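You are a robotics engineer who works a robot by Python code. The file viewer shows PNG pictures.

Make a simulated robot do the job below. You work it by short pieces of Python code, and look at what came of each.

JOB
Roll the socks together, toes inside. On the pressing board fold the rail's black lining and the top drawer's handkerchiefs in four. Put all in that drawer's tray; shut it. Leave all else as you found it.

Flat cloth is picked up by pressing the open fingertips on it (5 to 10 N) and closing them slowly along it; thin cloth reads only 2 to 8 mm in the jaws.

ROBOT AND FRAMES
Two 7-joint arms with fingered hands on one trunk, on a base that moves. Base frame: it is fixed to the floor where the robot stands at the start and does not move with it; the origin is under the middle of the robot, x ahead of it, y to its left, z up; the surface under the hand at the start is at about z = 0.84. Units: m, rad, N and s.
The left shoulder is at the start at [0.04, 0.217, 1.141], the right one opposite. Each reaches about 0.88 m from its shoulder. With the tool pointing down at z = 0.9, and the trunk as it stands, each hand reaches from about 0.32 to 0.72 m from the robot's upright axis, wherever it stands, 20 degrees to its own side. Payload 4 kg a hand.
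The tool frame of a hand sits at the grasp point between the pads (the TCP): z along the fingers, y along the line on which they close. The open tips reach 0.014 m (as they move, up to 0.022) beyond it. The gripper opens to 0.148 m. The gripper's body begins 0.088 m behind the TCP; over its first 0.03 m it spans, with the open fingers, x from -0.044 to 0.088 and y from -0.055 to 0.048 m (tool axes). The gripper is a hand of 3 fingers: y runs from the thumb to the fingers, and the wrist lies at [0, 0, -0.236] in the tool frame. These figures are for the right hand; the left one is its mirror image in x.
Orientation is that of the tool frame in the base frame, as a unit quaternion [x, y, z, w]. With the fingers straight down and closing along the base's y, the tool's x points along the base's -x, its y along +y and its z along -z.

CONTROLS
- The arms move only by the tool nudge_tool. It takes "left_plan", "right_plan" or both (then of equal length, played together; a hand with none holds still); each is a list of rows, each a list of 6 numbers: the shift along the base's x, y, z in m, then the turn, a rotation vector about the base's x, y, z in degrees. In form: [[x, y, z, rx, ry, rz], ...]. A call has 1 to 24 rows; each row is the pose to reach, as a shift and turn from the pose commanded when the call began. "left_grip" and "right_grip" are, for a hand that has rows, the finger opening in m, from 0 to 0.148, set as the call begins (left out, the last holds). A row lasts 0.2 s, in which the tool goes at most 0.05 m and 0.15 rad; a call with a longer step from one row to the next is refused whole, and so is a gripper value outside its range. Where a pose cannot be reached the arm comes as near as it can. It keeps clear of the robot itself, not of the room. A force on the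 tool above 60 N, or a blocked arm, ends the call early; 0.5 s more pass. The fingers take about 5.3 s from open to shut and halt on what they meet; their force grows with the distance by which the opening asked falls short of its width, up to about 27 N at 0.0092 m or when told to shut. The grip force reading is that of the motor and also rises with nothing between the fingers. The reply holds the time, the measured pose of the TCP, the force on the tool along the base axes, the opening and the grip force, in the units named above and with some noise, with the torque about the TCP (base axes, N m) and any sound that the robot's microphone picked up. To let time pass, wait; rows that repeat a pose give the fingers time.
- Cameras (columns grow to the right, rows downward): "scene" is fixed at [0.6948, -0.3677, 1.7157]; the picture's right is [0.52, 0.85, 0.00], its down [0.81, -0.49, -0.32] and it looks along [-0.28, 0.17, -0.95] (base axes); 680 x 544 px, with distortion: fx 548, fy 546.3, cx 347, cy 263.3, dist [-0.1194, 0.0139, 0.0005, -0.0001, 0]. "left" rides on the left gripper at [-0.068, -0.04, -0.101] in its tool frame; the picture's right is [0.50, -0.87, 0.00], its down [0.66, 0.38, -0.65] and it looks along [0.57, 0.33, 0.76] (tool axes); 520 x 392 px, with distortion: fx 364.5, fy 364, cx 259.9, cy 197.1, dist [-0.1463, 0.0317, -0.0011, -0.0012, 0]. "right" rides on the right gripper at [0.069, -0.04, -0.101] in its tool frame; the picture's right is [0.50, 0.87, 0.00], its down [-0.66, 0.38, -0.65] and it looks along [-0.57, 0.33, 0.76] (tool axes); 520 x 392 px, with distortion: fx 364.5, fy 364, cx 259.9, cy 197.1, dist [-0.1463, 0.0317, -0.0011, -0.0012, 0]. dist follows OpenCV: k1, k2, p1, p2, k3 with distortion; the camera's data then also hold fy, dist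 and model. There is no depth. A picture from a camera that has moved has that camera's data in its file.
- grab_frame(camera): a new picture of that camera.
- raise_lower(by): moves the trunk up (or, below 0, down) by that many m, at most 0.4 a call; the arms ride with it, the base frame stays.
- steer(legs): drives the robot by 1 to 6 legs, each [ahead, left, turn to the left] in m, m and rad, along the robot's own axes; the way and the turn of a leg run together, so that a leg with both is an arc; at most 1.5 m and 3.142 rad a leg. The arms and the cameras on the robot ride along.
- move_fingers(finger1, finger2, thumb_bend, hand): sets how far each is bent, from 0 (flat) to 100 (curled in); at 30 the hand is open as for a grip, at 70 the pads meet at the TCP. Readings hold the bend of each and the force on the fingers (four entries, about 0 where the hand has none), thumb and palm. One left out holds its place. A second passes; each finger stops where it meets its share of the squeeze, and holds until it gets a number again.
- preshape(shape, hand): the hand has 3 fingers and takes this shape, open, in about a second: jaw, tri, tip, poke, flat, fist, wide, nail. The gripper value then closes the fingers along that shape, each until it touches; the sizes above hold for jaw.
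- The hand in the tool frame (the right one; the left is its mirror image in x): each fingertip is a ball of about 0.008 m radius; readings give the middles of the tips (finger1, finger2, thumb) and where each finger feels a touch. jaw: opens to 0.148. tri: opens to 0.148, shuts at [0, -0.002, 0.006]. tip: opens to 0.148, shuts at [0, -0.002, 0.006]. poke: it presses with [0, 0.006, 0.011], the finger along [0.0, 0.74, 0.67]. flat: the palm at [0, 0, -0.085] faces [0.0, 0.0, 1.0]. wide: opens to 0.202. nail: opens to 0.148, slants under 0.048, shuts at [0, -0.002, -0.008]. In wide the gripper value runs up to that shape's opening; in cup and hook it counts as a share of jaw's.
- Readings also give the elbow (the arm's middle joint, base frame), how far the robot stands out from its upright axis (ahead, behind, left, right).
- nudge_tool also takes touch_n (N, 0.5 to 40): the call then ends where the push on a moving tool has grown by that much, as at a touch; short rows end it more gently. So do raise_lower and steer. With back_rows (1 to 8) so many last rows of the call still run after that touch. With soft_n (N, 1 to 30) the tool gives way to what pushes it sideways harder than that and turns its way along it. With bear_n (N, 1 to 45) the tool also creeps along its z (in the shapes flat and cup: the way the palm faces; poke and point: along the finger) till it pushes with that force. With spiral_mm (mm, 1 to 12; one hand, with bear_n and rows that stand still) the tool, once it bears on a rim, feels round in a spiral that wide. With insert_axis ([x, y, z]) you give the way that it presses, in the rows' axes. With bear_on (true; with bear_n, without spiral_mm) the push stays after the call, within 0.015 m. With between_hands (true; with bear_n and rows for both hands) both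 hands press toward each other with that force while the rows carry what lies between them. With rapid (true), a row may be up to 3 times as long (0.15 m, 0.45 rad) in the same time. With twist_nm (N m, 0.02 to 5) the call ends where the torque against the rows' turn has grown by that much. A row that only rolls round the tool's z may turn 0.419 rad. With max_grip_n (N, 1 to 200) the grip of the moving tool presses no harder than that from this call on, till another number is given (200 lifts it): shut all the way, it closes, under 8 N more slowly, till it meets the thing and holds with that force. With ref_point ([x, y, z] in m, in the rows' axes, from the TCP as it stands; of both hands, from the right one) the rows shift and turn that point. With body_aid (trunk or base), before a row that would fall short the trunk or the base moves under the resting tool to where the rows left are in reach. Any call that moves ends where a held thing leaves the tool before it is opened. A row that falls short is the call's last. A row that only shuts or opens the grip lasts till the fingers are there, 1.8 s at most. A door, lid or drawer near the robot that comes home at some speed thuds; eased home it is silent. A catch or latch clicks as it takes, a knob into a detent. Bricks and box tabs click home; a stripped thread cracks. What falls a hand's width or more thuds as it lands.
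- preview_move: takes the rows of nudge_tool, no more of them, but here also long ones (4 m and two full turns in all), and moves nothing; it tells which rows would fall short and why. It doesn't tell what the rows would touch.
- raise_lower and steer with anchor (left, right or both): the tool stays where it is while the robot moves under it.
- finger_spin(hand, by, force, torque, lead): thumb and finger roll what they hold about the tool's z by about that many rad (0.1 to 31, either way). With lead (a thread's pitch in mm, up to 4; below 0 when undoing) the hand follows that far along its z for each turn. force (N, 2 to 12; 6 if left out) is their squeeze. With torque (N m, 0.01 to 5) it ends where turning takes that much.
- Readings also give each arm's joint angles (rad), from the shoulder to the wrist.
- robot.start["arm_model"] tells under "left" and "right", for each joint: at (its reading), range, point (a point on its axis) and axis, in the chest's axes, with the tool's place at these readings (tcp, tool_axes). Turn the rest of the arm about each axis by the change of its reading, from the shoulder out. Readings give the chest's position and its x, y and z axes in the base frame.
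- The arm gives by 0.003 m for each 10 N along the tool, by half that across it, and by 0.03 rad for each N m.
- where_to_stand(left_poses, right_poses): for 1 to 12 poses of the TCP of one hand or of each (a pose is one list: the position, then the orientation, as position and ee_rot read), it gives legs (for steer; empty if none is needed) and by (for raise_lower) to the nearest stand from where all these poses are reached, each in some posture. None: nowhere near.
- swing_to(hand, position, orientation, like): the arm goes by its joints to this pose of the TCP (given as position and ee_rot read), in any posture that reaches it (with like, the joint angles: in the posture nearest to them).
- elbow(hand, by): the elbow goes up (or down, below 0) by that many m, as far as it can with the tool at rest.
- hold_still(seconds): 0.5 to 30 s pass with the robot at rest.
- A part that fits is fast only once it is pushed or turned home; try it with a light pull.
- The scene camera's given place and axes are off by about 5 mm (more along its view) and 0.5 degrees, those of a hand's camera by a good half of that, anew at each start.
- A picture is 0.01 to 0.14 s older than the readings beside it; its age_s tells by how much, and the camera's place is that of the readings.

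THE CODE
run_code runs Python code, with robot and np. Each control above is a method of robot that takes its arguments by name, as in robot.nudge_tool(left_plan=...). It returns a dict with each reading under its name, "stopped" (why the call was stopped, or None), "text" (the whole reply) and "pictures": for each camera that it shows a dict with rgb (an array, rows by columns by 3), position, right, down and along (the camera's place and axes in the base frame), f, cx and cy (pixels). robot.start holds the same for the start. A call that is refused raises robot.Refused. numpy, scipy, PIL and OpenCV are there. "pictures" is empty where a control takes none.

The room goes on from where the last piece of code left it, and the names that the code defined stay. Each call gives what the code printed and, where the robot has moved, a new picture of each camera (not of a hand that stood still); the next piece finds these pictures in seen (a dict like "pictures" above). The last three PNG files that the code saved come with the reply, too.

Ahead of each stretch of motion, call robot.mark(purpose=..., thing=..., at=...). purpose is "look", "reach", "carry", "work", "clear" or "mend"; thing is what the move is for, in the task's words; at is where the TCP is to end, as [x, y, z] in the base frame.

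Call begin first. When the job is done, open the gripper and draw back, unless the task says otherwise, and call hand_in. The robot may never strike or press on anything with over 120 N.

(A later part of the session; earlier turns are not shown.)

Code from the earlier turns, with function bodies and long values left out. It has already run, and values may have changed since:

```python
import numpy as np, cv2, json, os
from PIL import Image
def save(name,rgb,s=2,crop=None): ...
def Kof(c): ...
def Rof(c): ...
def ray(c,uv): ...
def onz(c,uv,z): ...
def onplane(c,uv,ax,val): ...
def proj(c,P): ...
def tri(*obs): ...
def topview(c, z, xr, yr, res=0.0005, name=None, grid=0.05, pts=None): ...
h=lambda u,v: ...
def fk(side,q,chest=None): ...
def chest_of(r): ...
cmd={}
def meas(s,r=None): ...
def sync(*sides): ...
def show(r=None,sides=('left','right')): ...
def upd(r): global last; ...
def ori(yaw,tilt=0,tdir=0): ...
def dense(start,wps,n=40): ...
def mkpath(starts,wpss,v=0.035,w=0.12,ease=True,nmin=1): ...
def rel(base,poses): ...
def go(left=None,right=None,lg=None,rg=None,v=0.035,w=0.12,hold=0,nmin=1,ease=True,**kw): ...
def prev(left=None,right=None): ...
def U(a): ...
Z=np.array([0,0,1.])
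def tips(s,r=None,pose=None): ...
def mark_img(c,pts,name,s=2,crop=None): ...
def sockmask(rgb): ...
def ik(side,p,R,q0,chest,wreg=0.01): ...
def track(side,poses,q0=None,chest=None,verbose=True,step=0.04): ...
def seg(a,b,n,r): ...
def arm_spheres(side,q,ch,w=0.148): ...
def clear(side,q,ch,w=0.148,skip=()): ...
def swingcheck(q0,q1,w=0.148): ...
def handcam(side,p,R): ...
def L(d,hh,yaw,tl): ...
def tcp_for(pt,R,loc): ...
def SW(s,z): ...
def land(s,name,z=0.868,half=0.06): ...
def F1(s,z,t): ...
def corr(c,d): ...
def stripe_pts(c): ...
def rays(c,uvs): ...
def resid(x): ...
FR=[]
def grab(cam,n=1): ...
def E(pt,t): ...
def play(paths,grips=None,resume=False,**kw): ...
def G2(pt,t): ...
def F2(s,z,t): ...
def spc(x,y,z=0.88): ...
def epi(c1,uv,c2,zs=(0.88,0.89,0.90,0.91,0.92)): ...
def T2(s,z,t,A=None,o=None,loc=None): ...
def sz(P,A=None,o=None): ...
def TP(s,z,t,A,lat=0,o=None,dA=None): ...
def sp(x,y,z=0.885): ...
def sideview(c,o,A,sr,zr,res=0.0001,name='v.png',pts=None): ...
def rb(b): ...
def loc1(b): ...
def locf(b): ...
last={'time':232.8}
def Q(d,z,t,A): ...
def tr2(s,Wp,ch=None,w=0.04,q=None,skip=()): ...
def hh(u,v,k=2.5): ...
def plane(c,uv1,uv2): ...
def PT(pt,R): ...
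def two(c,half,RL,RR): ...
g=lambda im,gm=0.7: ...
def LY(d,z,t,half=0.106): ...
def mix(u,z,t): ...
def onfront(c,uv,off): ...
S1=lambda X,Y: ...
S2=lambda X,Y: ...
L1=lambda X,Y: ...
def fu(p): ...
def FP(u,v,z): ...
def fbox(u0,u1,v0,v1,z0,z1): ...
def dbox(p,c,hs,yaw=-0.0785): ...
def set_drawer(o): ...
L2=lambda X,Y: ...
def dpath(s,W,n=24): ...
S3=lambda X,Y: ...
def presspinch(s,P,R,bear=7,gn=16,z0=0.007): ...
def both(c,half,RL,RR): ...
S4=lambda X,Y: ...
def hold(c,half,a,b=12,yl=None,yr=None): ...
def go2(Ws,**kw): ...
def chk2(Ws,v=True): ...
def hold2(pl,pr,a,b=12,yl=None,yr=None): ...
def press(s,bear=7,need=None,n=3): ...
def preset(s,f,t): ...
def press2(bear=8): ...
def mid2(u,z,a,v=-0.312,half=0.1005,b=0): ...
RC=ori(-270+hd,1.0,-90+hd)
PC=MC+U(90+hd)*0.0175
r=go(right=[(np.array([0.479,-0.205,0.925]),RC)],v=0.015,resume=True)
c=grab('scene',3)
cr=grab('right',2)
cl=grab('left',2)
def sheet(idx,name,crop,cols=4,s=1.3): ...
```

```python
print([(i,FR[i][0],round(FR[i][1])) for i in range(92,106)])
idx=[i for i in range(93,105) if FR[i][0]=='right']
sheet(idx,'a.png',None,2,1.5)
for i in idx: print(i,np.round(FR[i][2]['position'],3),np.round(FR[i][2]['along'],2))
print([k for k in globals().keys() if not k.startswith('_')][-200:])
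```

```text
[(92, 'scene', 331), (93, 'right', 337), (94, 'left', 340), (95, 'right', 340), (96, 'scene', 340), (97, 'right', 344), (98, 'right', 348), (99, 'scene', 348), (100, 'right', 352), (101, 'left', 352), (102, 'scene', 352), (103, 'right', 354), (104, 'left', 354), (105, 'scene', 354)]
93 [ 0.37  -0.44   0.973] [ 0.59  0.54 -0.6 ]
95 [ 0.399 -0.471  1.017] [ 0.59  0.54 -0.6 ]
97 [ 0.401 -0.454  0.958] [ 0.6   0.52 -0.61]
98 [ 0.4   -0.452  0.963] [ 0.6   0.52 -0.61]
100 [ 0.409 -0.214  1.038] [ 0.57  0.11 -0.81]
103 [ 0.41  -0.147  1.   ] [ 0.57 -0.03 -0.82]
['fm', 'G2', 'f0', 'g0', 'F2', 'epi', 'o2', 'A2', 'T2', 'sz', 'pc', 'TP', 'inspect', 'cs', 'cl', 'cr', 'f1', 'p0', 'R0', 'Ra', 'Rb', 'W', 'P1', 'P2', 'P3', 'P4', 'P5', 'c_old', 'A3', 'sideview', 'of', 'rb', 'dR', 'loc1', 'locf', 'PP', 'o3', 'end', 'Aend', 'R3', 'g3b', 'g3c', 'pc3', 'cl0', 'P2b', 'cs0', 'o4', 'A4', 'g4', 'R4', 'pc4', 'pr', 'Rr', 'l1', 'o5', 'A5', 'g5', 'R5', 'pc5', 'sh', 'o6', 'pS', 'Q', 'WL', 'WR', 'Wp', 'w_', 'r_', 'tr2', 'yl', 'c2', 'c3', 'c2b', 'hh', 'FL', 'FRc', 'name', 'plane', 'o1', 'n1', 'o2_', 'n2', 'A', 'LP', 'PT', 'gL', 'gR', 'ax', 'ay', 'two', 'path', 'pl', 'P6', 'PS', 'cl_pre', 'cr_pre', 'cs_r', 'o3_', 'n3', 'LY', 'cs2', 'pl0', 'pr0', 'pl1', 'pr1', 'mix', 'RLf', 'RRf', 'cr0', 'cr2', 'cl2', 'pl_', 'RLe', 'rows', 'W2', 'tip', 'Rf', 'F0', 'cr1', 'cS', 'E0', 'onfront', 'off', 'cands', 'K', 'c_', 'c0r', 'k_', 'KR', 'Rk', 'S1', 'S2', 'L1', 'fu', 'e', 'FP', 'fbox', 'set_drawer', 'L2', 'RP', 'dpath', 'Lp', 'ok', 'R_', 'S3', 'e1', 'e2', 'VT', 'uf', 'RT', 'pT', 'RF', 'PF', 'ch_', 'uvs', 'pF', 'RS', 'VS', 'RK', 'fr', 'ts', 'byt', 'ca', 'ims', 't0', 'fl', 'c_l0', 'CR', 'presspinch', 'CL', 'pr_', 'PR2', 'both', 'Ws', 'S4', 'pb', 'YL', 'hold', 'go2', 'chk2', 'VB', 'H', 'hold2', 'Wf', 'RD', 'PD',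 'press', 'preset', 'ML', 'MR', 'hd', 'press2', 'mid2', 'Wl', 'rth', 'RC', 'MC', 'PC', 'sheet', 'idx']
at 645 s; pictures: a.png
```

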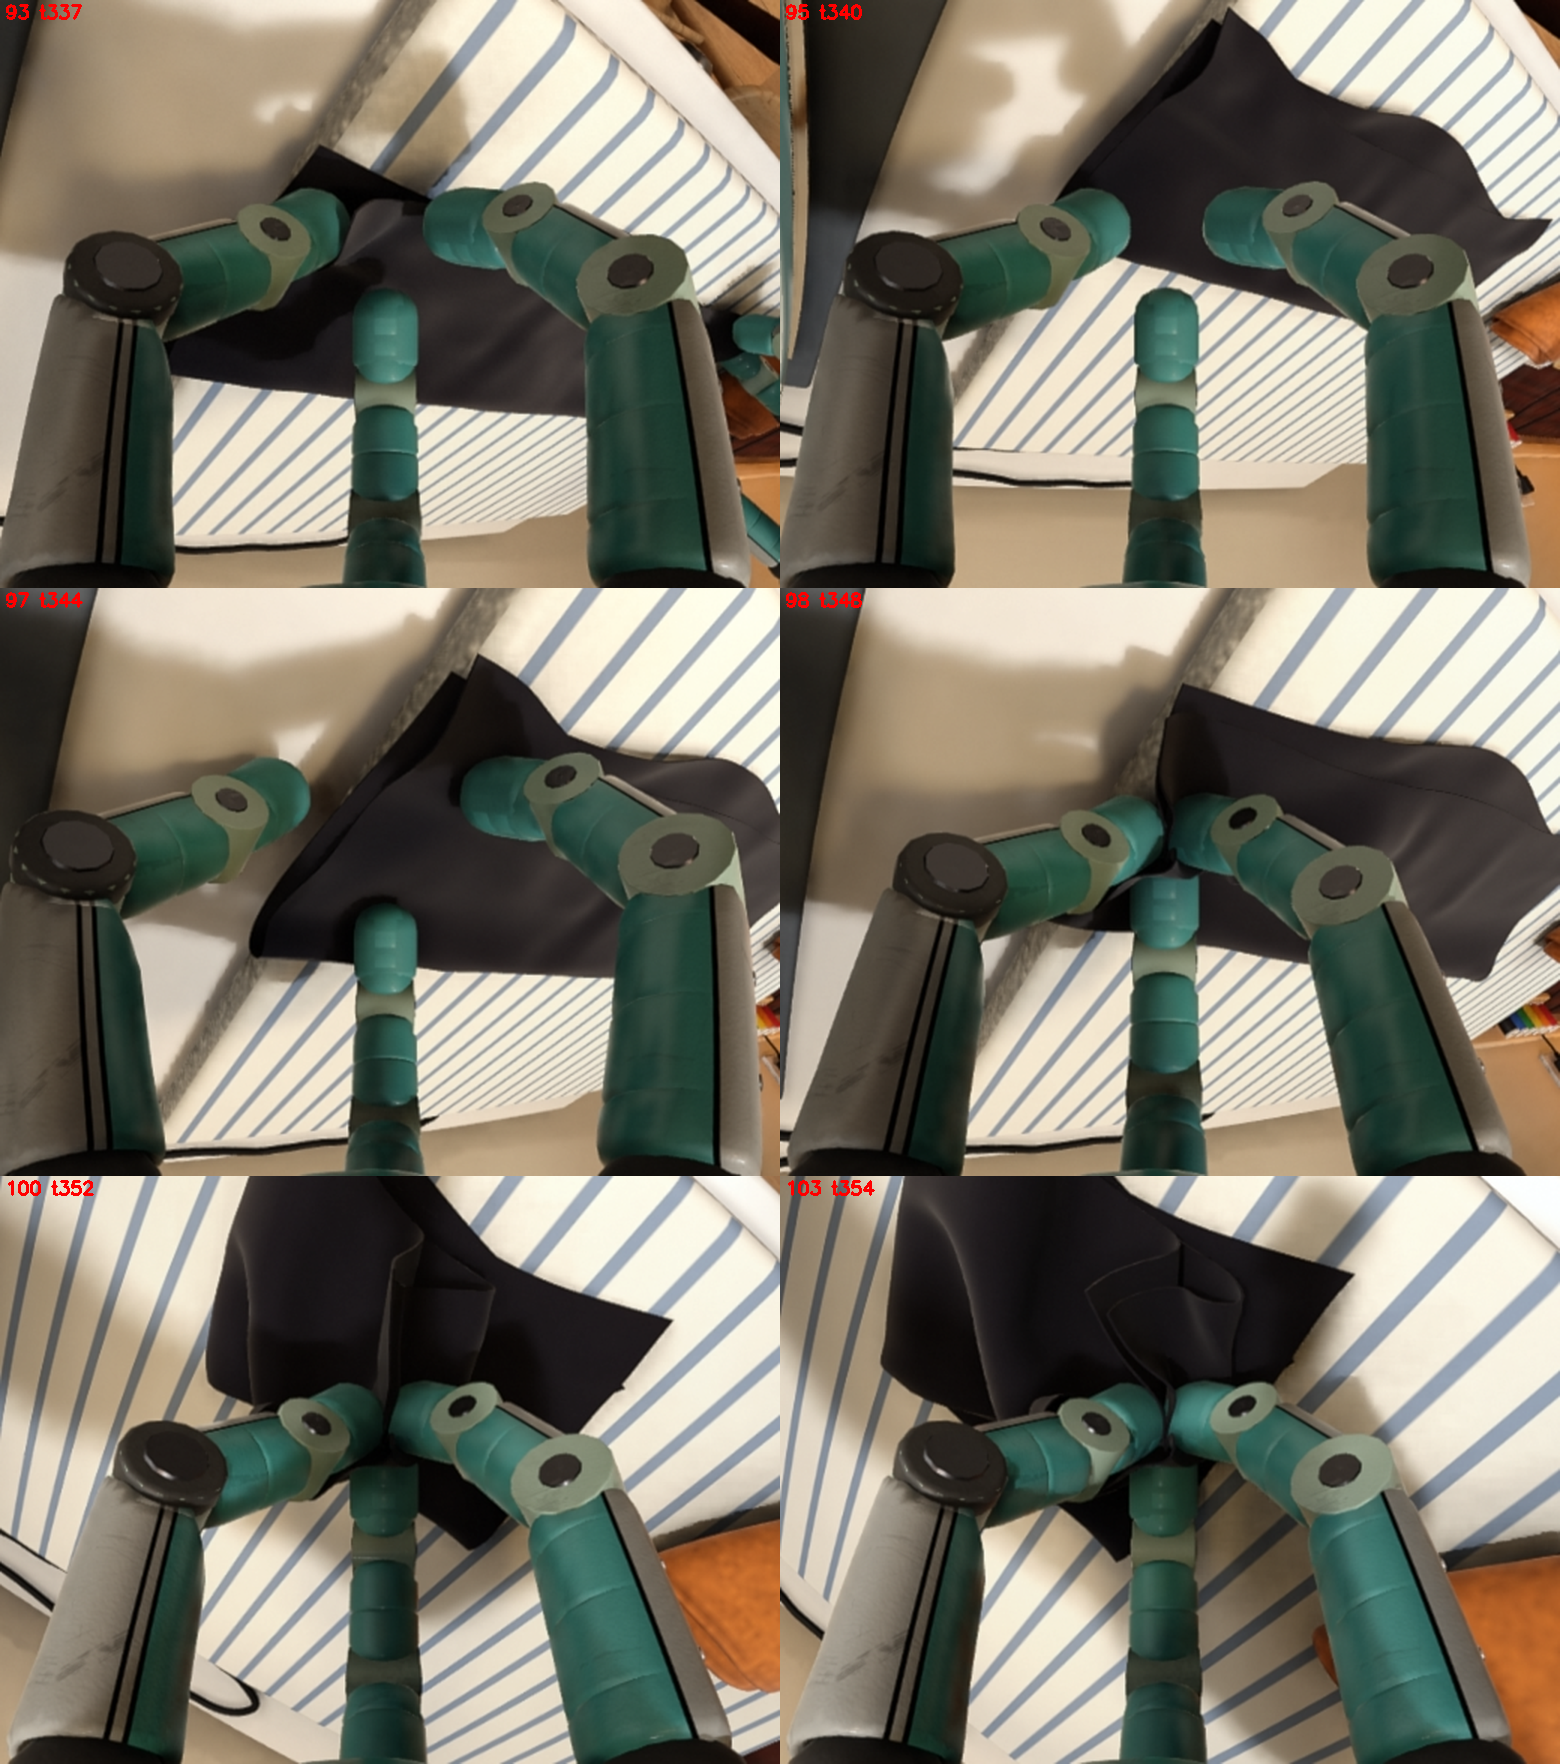

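```python
robot.mark(purpose='mend',thing='yellow handkerchief',at=[0.4805,-0.1935,0.877])
r=go(right=[(np.array([0.4805,-0.1935,0.881]),RC)],v=0.010,touch_n=5,resume=True)
r=press('right',7); print(r['right_position'],r['right_ft_force'])
c=grab('scene',2); save('s0.png',c['rgb'],4,crop=(230,170,480,380))
upd(robot.move_fingers(finger1=66,finger2=66,thumb_bend=51,hand='right')); print(last['right_bend'],last['right_ft_force'],tips('right').round(4).tolist())
c=grab('scene',3); save('s.png',c['rgb'],4,crop=(230,170,480,380))
topview(c,0.865,(0.33,0.62),(-0.42,-0.02),0.0004,'t.png',grid=0.05,pts=tips('right'))
```

```text
[0.4798, -0.1943, 0.8777] [-1.3, -3.0, 6.0]
[68.0, 68.0, 52.0] [-1.4, -0.7, 6.2] [[0.4695, -0.1855, 0.8718], [0.4923, -0.1873, 0.8712], [0.4758, -0.2316, 0.8716]]
at 650 s; pictures: scene, right, s0.png, s.png, t.png
```

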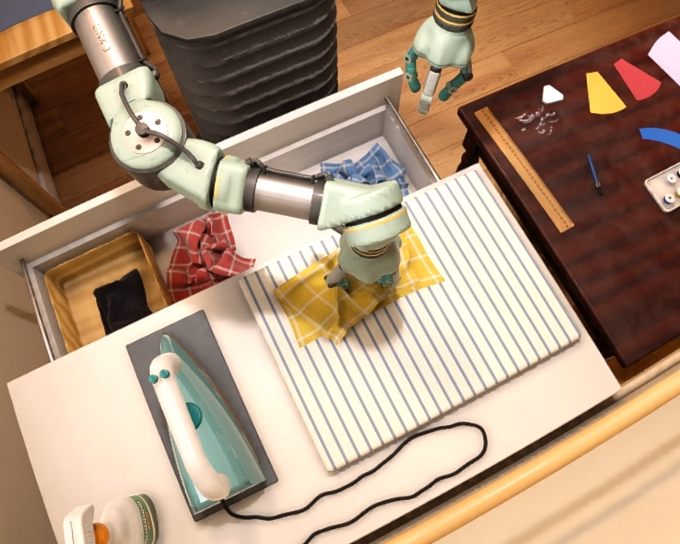

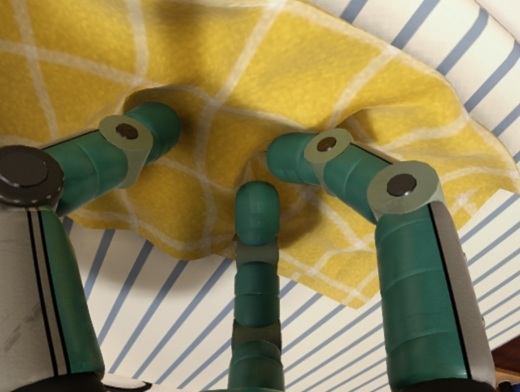

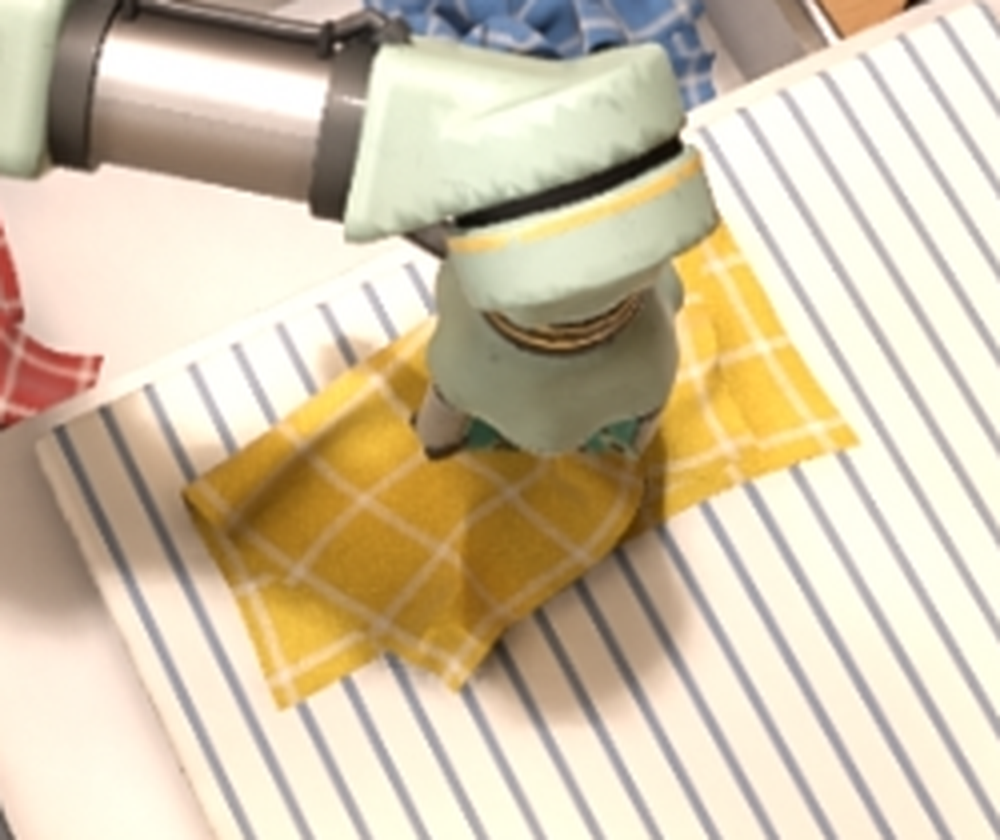

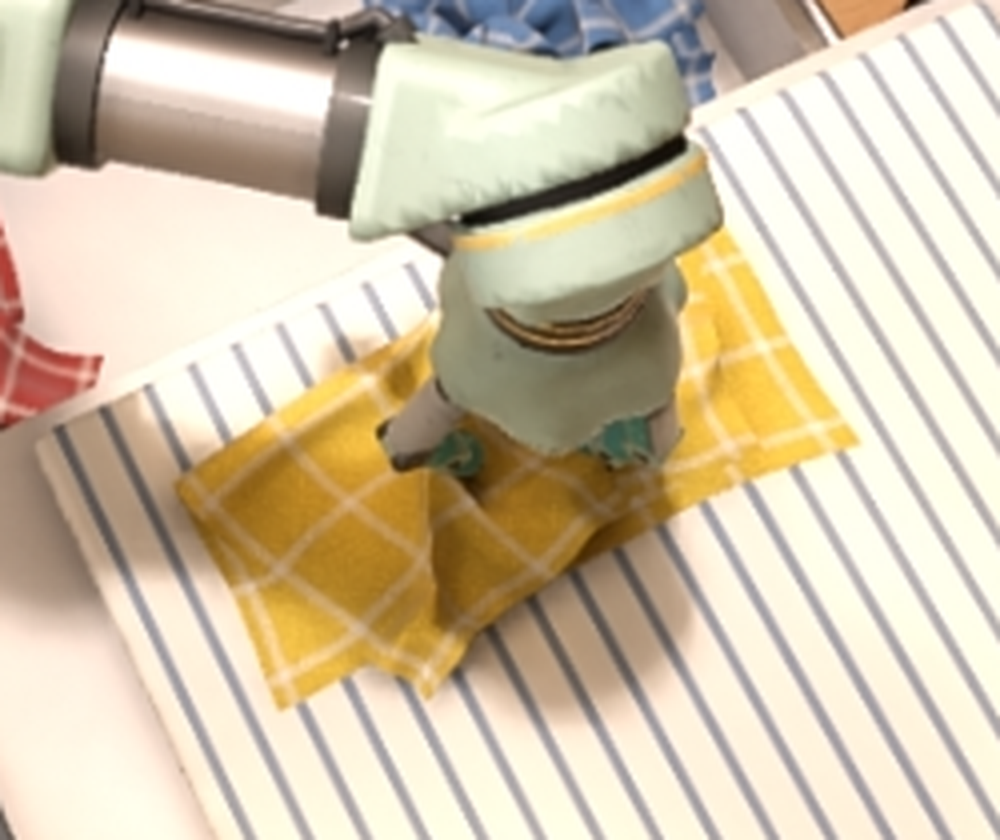

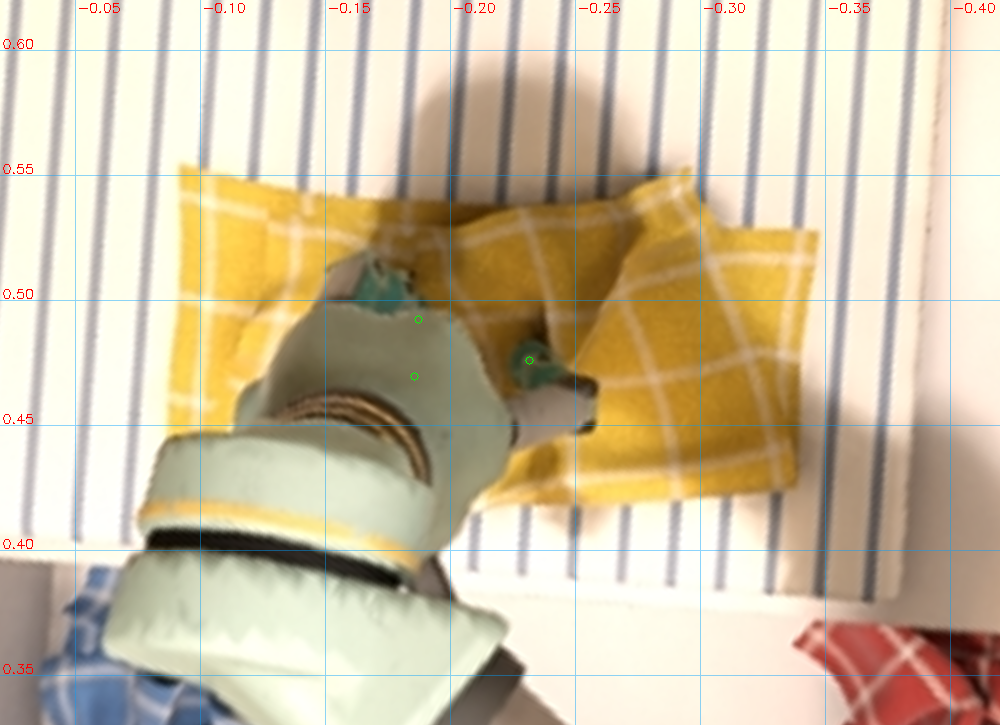

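```python
def lean(yaw,a,b):
    """a: wrist leans toward the robot (deg), b: wrist leans to the left (deg), in furniture axes"""
    return ori(yaw,np.hypot(a,b),np.degrees(np.arctan2(b,-a))-4.5)
def tip_at(s,k,P,R):
    """TCP pose that puts tip k (0,1 fingers, 2 thumb) middle at P"""
    return (np.array(P,float)-R.apply(np.array(last[s+'_fingertips'][k])),R)
print(last['left_fingertips'],last['right_fingertips'])
RRm=lean(-262,8,-13); RLm=lean(262,10,13)
WR=[(cmd['right'][0]+Z*0.025,RC),tip_at('right',2,(0.512,-0.293,0.905),RRm)]
WL=[(np.array([0.39,-0.02,0.965]),lean(256,7,12)),tip_at('left',2,(0.515,-0.135,0.905),RLm)]
print(WL[-1][0],WR[-1][0])
print(chk2(list(zip(WL,WR))))
W2=[(tip_at('left',2,(0.515,-0.135,0.871),RLm),tip_at('right',2,(0.512,-0.293,0.871),RRm)),(tip_at('left',2,(0.53,-0.105,0.871),RLm),tip_at('right',2,(0.485,-0.325,0.871),lean(-282,8,-13)))]
print(chk2(list(zip(WL,WR))+W2,False))
```

```text
[[-0.0235, 0.0139, 0.0061], [0.0236, 0.0137, 0.0063], [-0.0002, -0.0283, 0.0063]] [[0.0106, 0.0063, 0.0054], [-0.0123, 0.0065, 0.0058], [0.0003, -0.0391, 0.0048]]
[ 0.5098 -0.1608  0.9171] [ 0.5055 -0.2561  0.9171]
[ 0.39 -0.02  0.96] err 0.000 0.0 q [ 1.48  0.75 -1.43  1.91 -2.17  1.72  2.04] elb [0.25 0.28 1.17] wr [0.37 0.03 1.19]
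       [('top', 0.108), ('dleft', 0.198), ('panel', 0.272)]
[ 0.51 -0.16  0.92] err 0.000 0.0 q [ 1.42  0.26 -1.44  1.21 -2.22  1.57  1.99] elb [0.3  0.12 1.14] wr [ 0.47 -0.11  1.14]
       [('top', 0.06), ('dleft', 0.244), ('rail', 0.249)]
[ 0.48 -0.19  0.9 ] err 0.000 0.0 q [ 1.45  0.09 -1.52  1.    2.04 -1.85 -0.07] elb [ 0.27 -0.38  1.15] wr [ 0.48 -0.2   1.14]
       [('top', 0.047), ('iron', 0.197), ('handle', 0.198)]
[ 0.51 -0.26  0.92] err 0.000 0.0 q [ 1.37  0.35 -1.35  1.21  1.89 -1.66 -0.46] elb [ 0.25 -0.47  1.13] wr [ 0.47 -0.31  1.14]
       [('top', 0.06), ('iron', 0.141), ('handle', 0.153)]
every row is in reach
left fingertips at the last pose, as now bent (base frame): [[0.485, -0.173, 0.91], [0.532, -0.179, 0.919], [0.515, -0.135, 0.905]]
right fingertips at the last pose, as now bent (base frame): [[0.493, -0.25, 0.908], [0.516, -0.248, 0.912], [0.512, -0.293, 0.902]]
True
every row is in reach
left fingertips at the last pose, as now bent (base frame): [[0.5, -0.143, 0.876], [0.547, -0.149, 0.885], [0.53, -0.105, 0.871]]
right fingertips at the last pose, as now bent (base frame): [[0.482, -0.279, 0.877], [0.504, -0.284, 0.88], [0.485, -0.325, 0.868]]
True
at 650 s; pictures: scene
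```

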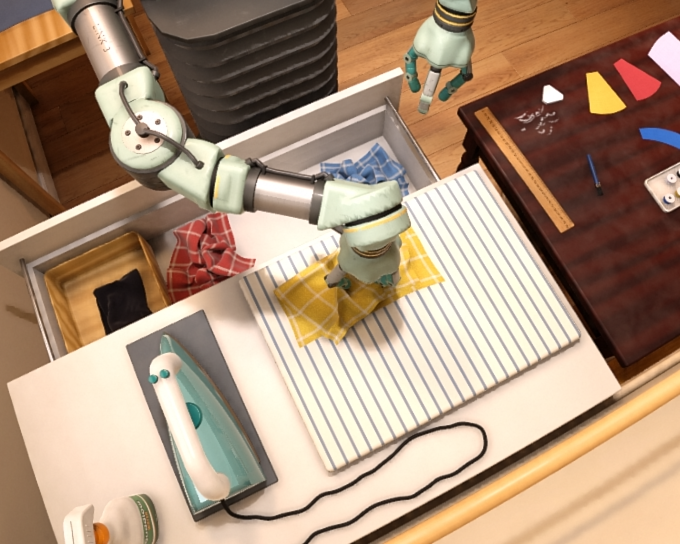

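```python
robot.mark(purpose='mend',thing='yellow handkerchief',at=list(map(float,WR[-1][0])))
r=go(right=WR,v=0.025,resume=True); show(sides=('right',))
c=grab('scene',3)
topview(c,0.865,(0.33,0.62),(-0.42,-0.02),0.0004,'t.png',grid=0.05,pts=tips('right'))
cr=land('right','r.png',0.866,0.10); save('r2.png',cr['rgb'],2); print(tips('right'))
```

```text
off by right 0.0353
STOP: stopped in row 4 (right hand): the held thing left the tool; the commanded pose is now the measured one
t 652.7 stopped None
right p [ 0.5053 -0.2564  0.9169] z [ 0.16  0.22 -0.96] y [-0.15  0.97  0.19] F [0.1, -0.1, 1.4] w 0.0367 gf 0.0 ff [0.0, 0.0, 0.1, 0.0, 0.0, 0.0] 
    q [1.374, 0.356, -1.342, 1.248, 1.887, -1.665, -0.429] elb [0.245, -0.482, 1.129]
[[ 0.4919 -0.2507  0.9105]
 [ 0.5175 -0.2453  0.9153]
 [ 0.5129 -0.2969  0.9025]]
at 653 s; pictures: scene, right, t.png, r.png, r2.png
```

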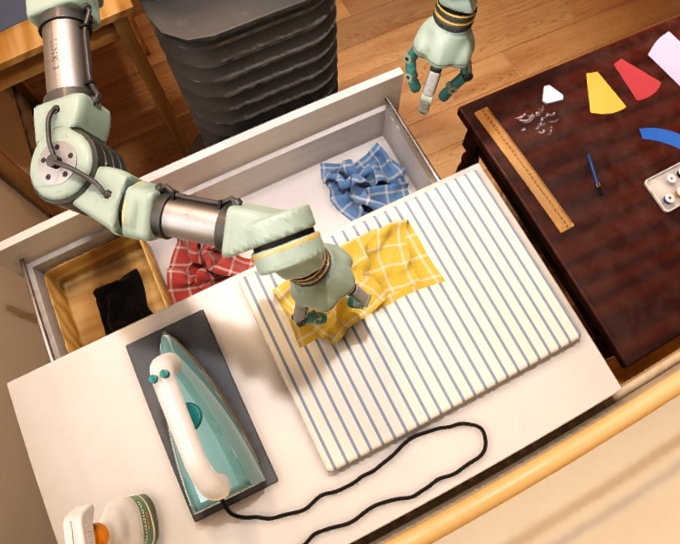

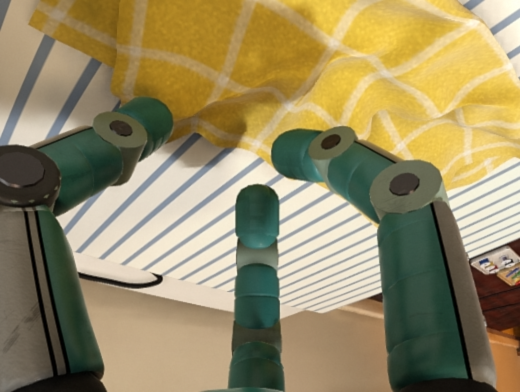

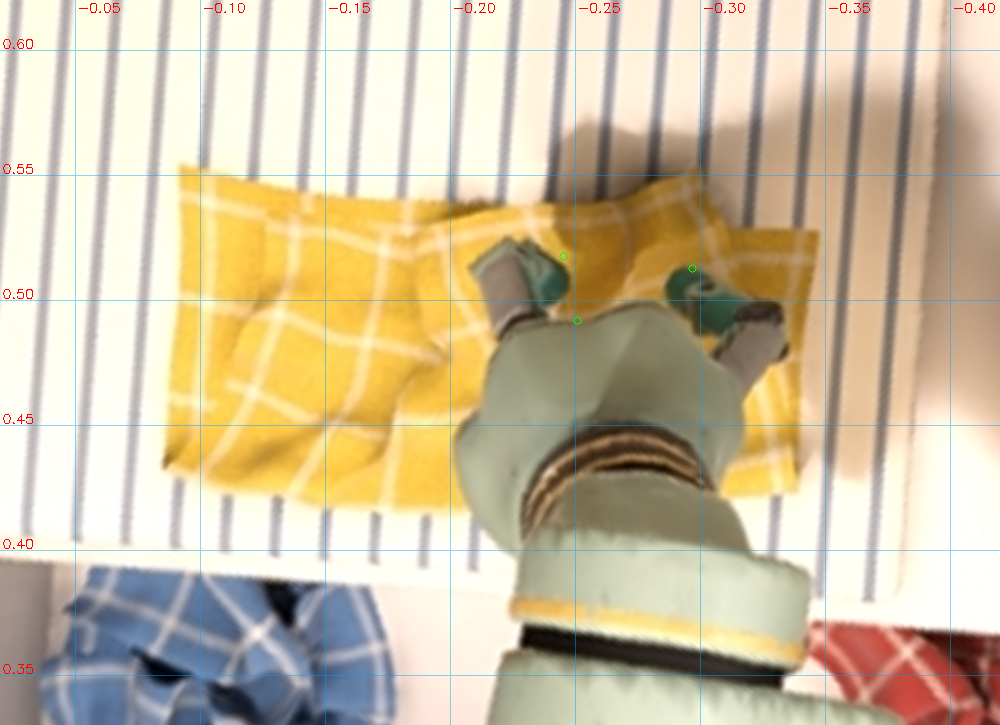

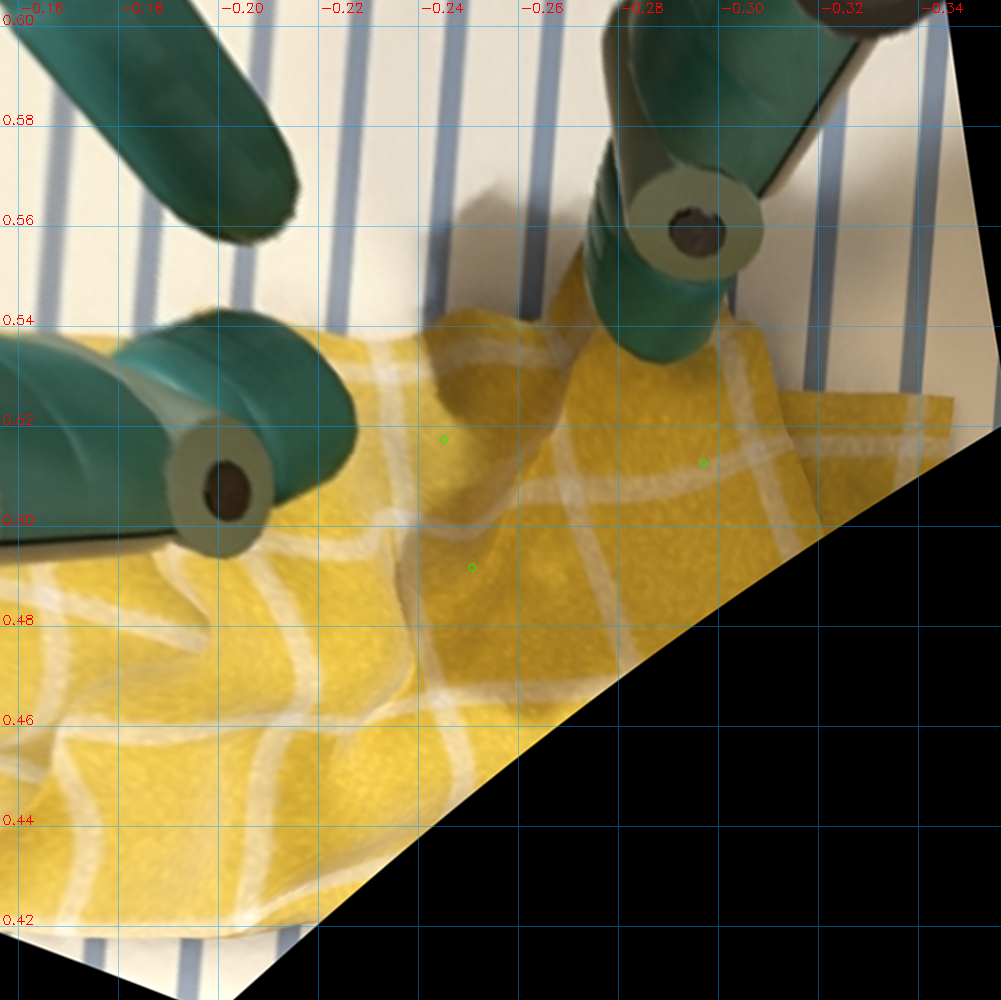

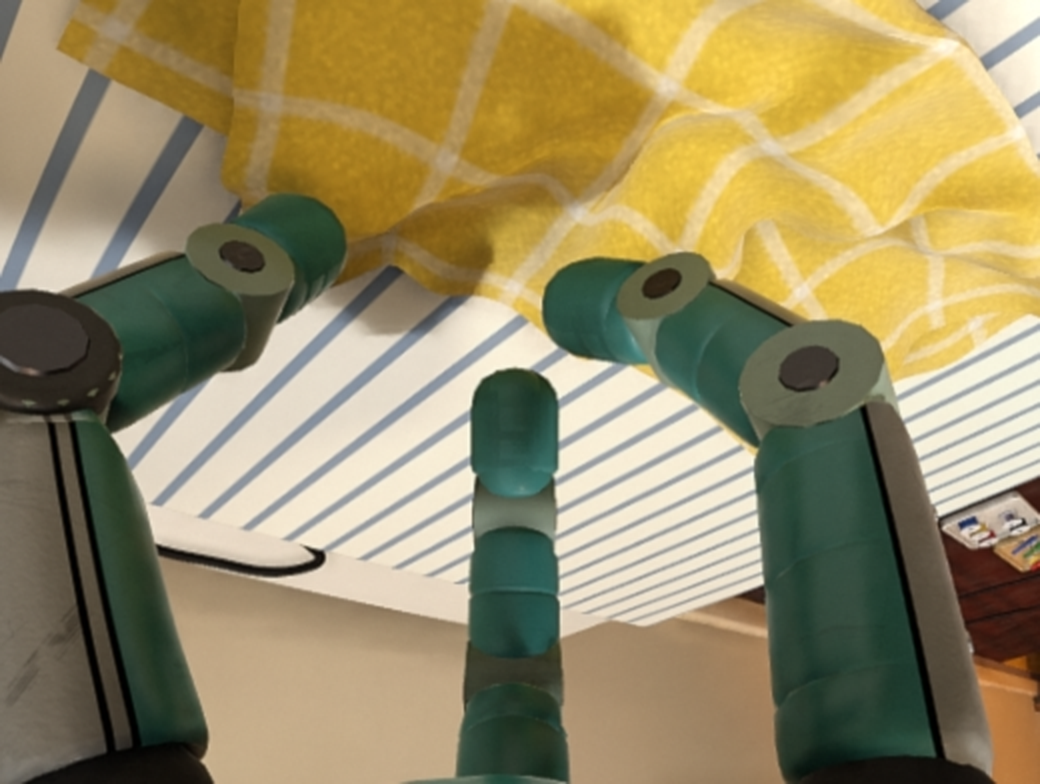

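```python
P,R=tip_at('right',2,(0.514,-0.297,0.875),RRm)
Pe,Re=tip_at('right',2,(0.486,-0.325,0.871),lean(-280,8,-13))
robot.mark(purpose='mend',thing='yellow handkerchief',at=list(map(float,Pe)))
r=go(right=[(P,R)],v=0.012,touch_n=5,resume=True)
r=press('right',7.5); T=tips('right'); print(r['right_position'],r['right_ft_force'],T.round(4).tolist())
Pe,Re=tip_at('right',2,(0.486,-0.325,T[2][2]),lean(-280,8,-13)); Pe=Pe+(cmd['right'][0]-meas('right')[0])
r=go(right=[(Pe,Re)],v=0.006,w=0.06,bear_n=7.5,resume=True); print(r['right_position'],r['right_ft_force'],tips('right').round(4).tolist())
c=grab('scene',3)
topview(c,0.865,(0.33,0.62),(-0.42,-0.02),0.0004,'t.png',grid=0.05,pts=tips('right'))
cr=land('right','r.png',0.866,0.10); save('r2.png',cr['rgb'],2)
```

```text
[0.5069, -0.2561, 0.8853] [-0.5, -1.8, 5.6] [[0.4935, -0.2505, 0.8788], [0.5191, -0.245, 0.8836], [0.5145, -0.2967, 0.8712]]
[0.4944, -0.2806, 0.8838] [4.1, 1.1, 11.4] [[0.4829, -0.271, 0.8785], [0.5092, -0.2734, 0.8817], [0.4897, -0.3129, 0.8718]]
at 658 s; pictures: scene, right, t.png, r.png, r2.png
```

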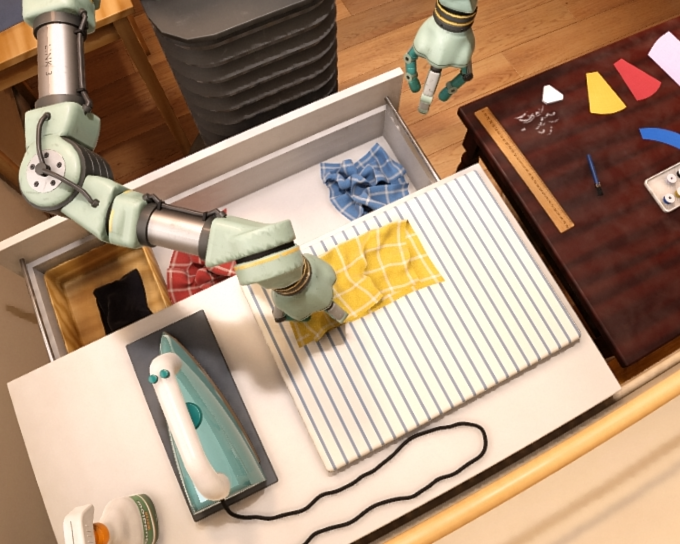

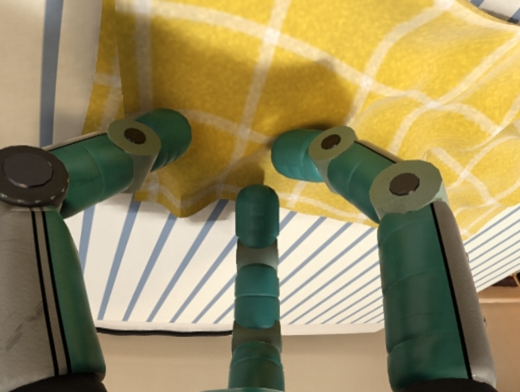

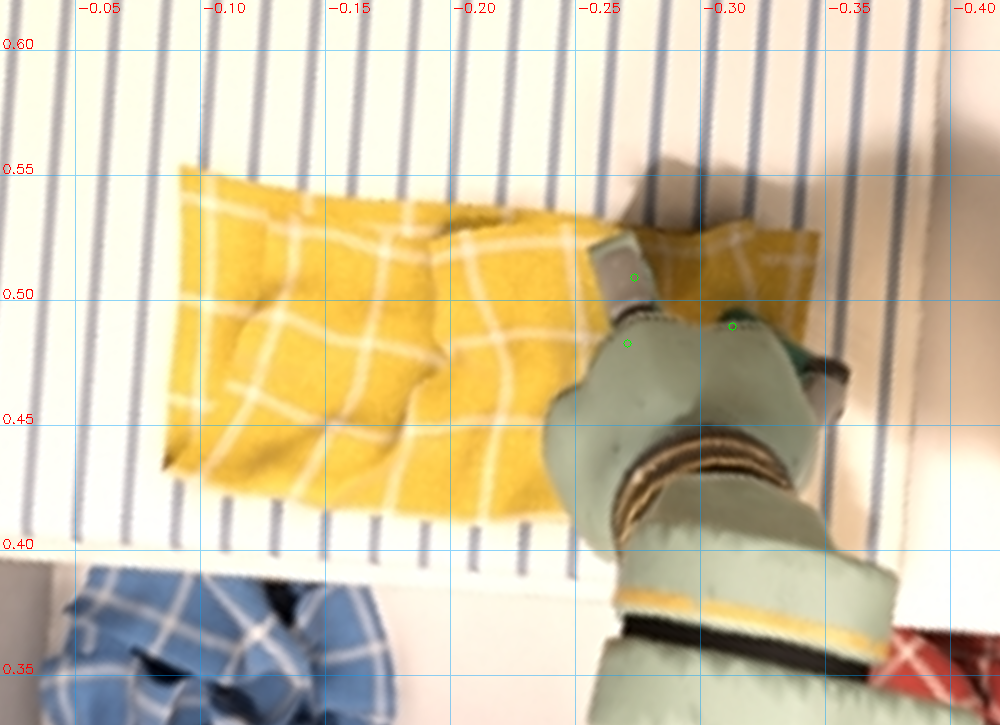

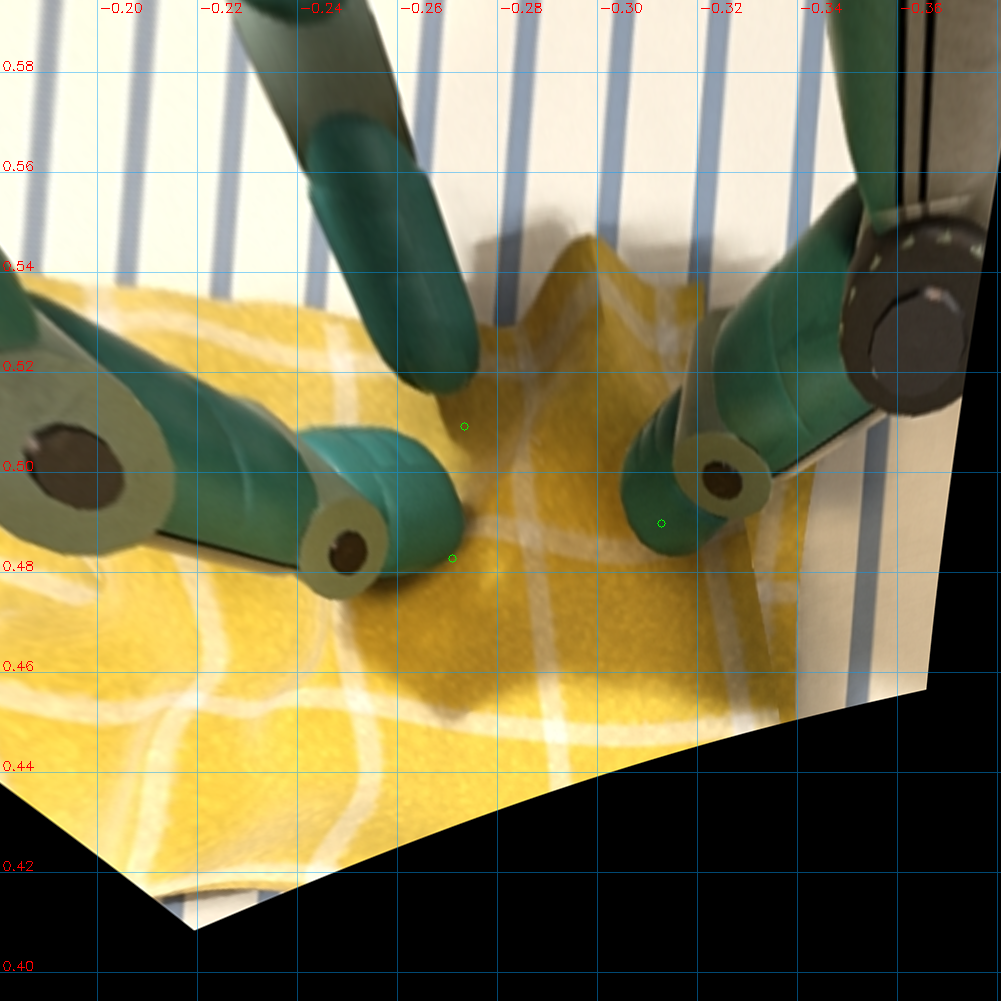

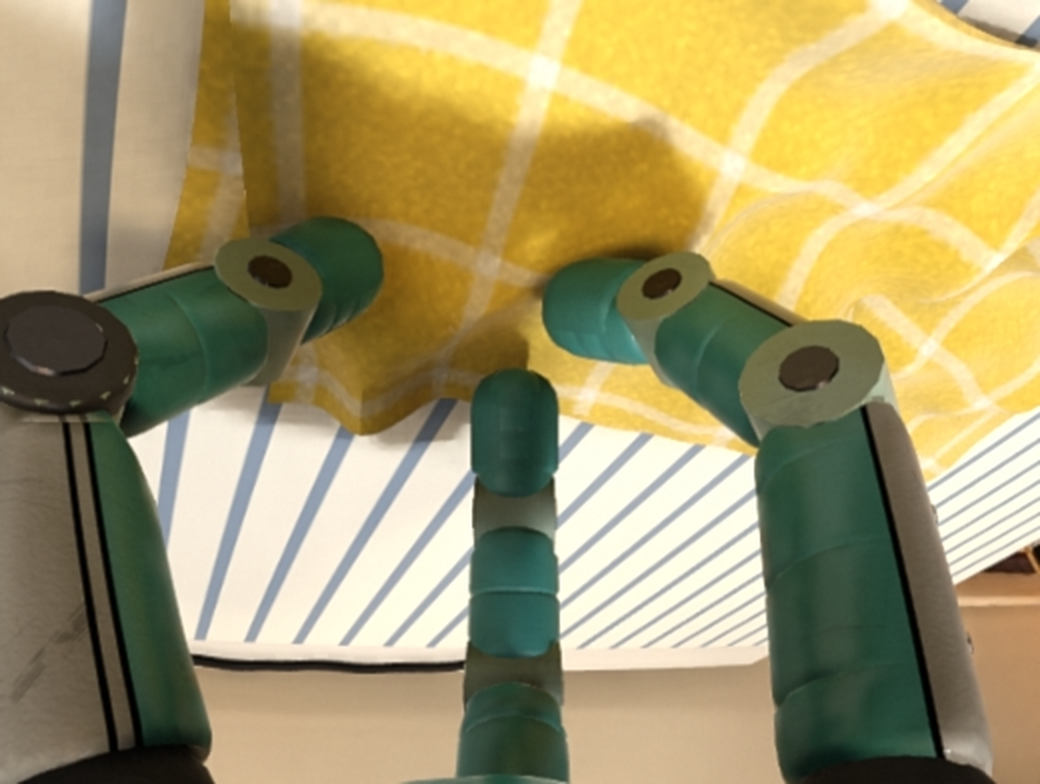

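```python
RLm=lean(260,9,17)
pr,Rr=cmd['right']
WL=[(np.array([0.39,-0.02,0.96]),lean(255,7,14)),tip_at('left',2,(0.518,-0.143,0.897),RLm)]
print(prev(left=WL+[tip_at('left',2,(0.518,-0.143,0.871),RLm),tip_at('left',2,(0.537,-0.102,0.871),lean(268,9,17))])['text'][:40])
robot.mark(purpose='mend',thing='yellow handkerchief',at=list(map(float,tip_at('left',2,(0.537,-0.102,0.871),RLm)[0])))
r=go(left=WL,v=0.035)
r=go(left=[tip_at('left',2,(0.518,-0.143,0.875),RLm)],v=0.012,touch_n=5,resume=True)
r=press('left',7.5); T=tips('left'); print(r['left_position'],r['left_ft_force'],T.round(4).tolist(),r['right_ft_force'])
c=grab('scene',3)
topview(c,0.865,(0.33,0.62),(-0.42,-0.02),0.0004,'t.png',grid=0.05,pts=np.vstack([tips('right'),tips('left')]))
cl=land('left','l.png',0.866,0.10)
```

```text
every row is in reach
left fingertips at the last pose, as now bent (base frame): [[0.511, -0.142, 0.88], [0.559, -0.143, 0.887], [0.537, -0.103, 0.871]]
every row is in reach
left fingertips at
[0.5129, -0.1693, 0.8847] [-1.1, 2.6, 8.7] [[0.4882, -0.1808, 0.8784], [0.534, -0.1875, 0.8868], [0.5192, -0.1458, 0.8718]] [3.3, 1.0, 10.3]
at 665 s; pictures: scene, left, t.png, l.png
```

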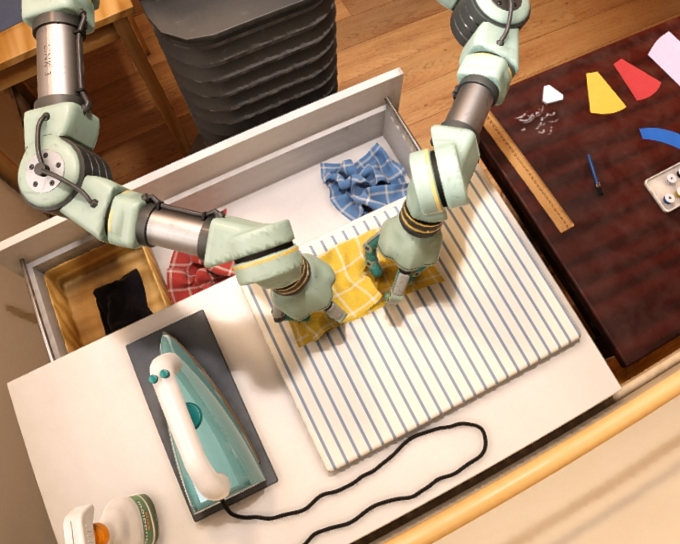

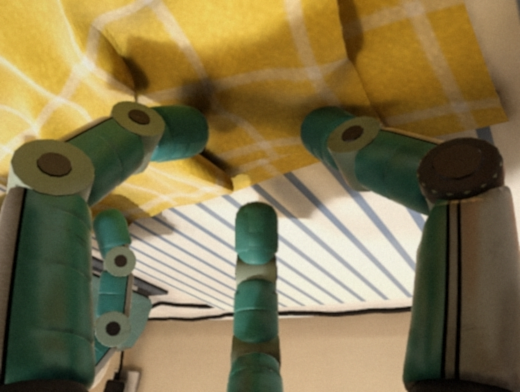

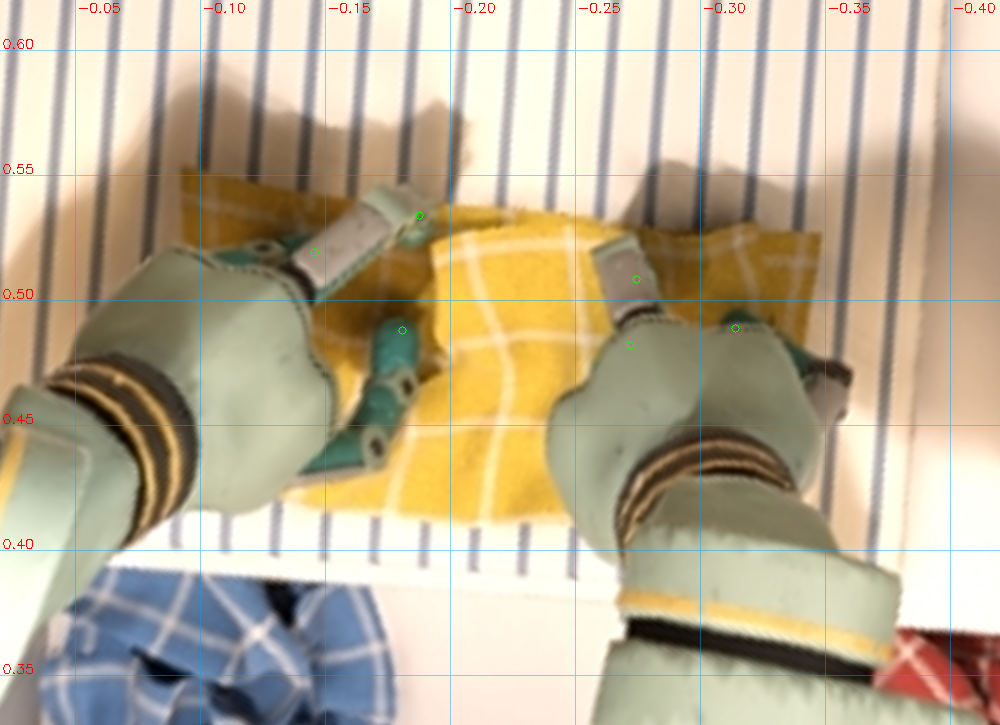

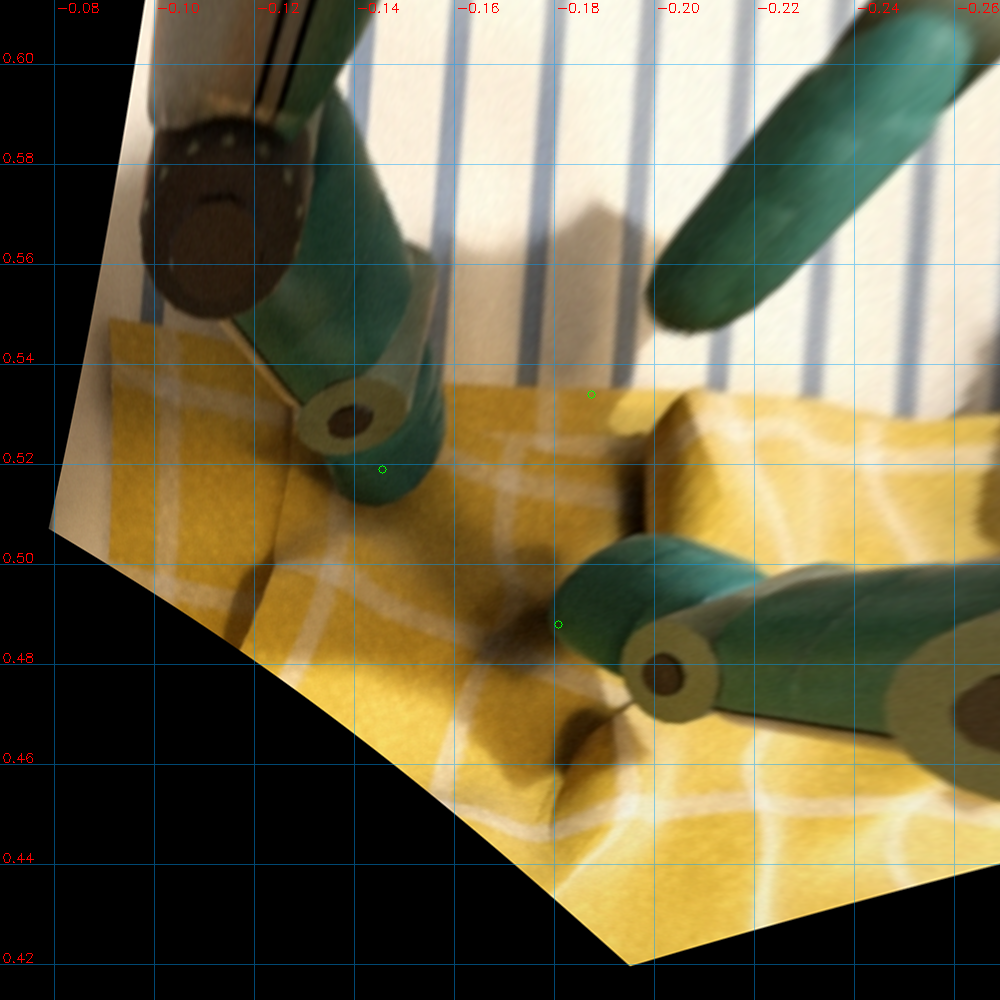

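```python
pl,Rl=cmd['left']; pr,Rr=cmd['right']
r=go(left=[(pl+np.array([0.012,0.040,0]),Rl)],right=[(pr+np.array([-0.001,-0.011,0]),Rr)],v=0.006,bear_n=7.5,resume=True)
print(r['left_ft_force'],r['right_ft_force'],tips('left')[2],tips('right')[2])
c=grab('scene',3)
topview(c,0.865,(0.33,0.62),(-0.42,-0.02),0.0004,'t.png',grid=0.05,pts=np.vstack([tips('right'),tips('left')]))
cl=land('left','l.png',0.866,0.10); cr=land('right','r.png',0.866,0.10)
```

```text
[-2.1, -7.8, 14.3] [0.6, 2.4, 10.0] [ 0.5302 -0.1156  0.8711] [ 0.4866 -0.3247  0.8716]
at 667 s; pictures: scene, right, left, t.png, l.png, r.png
```

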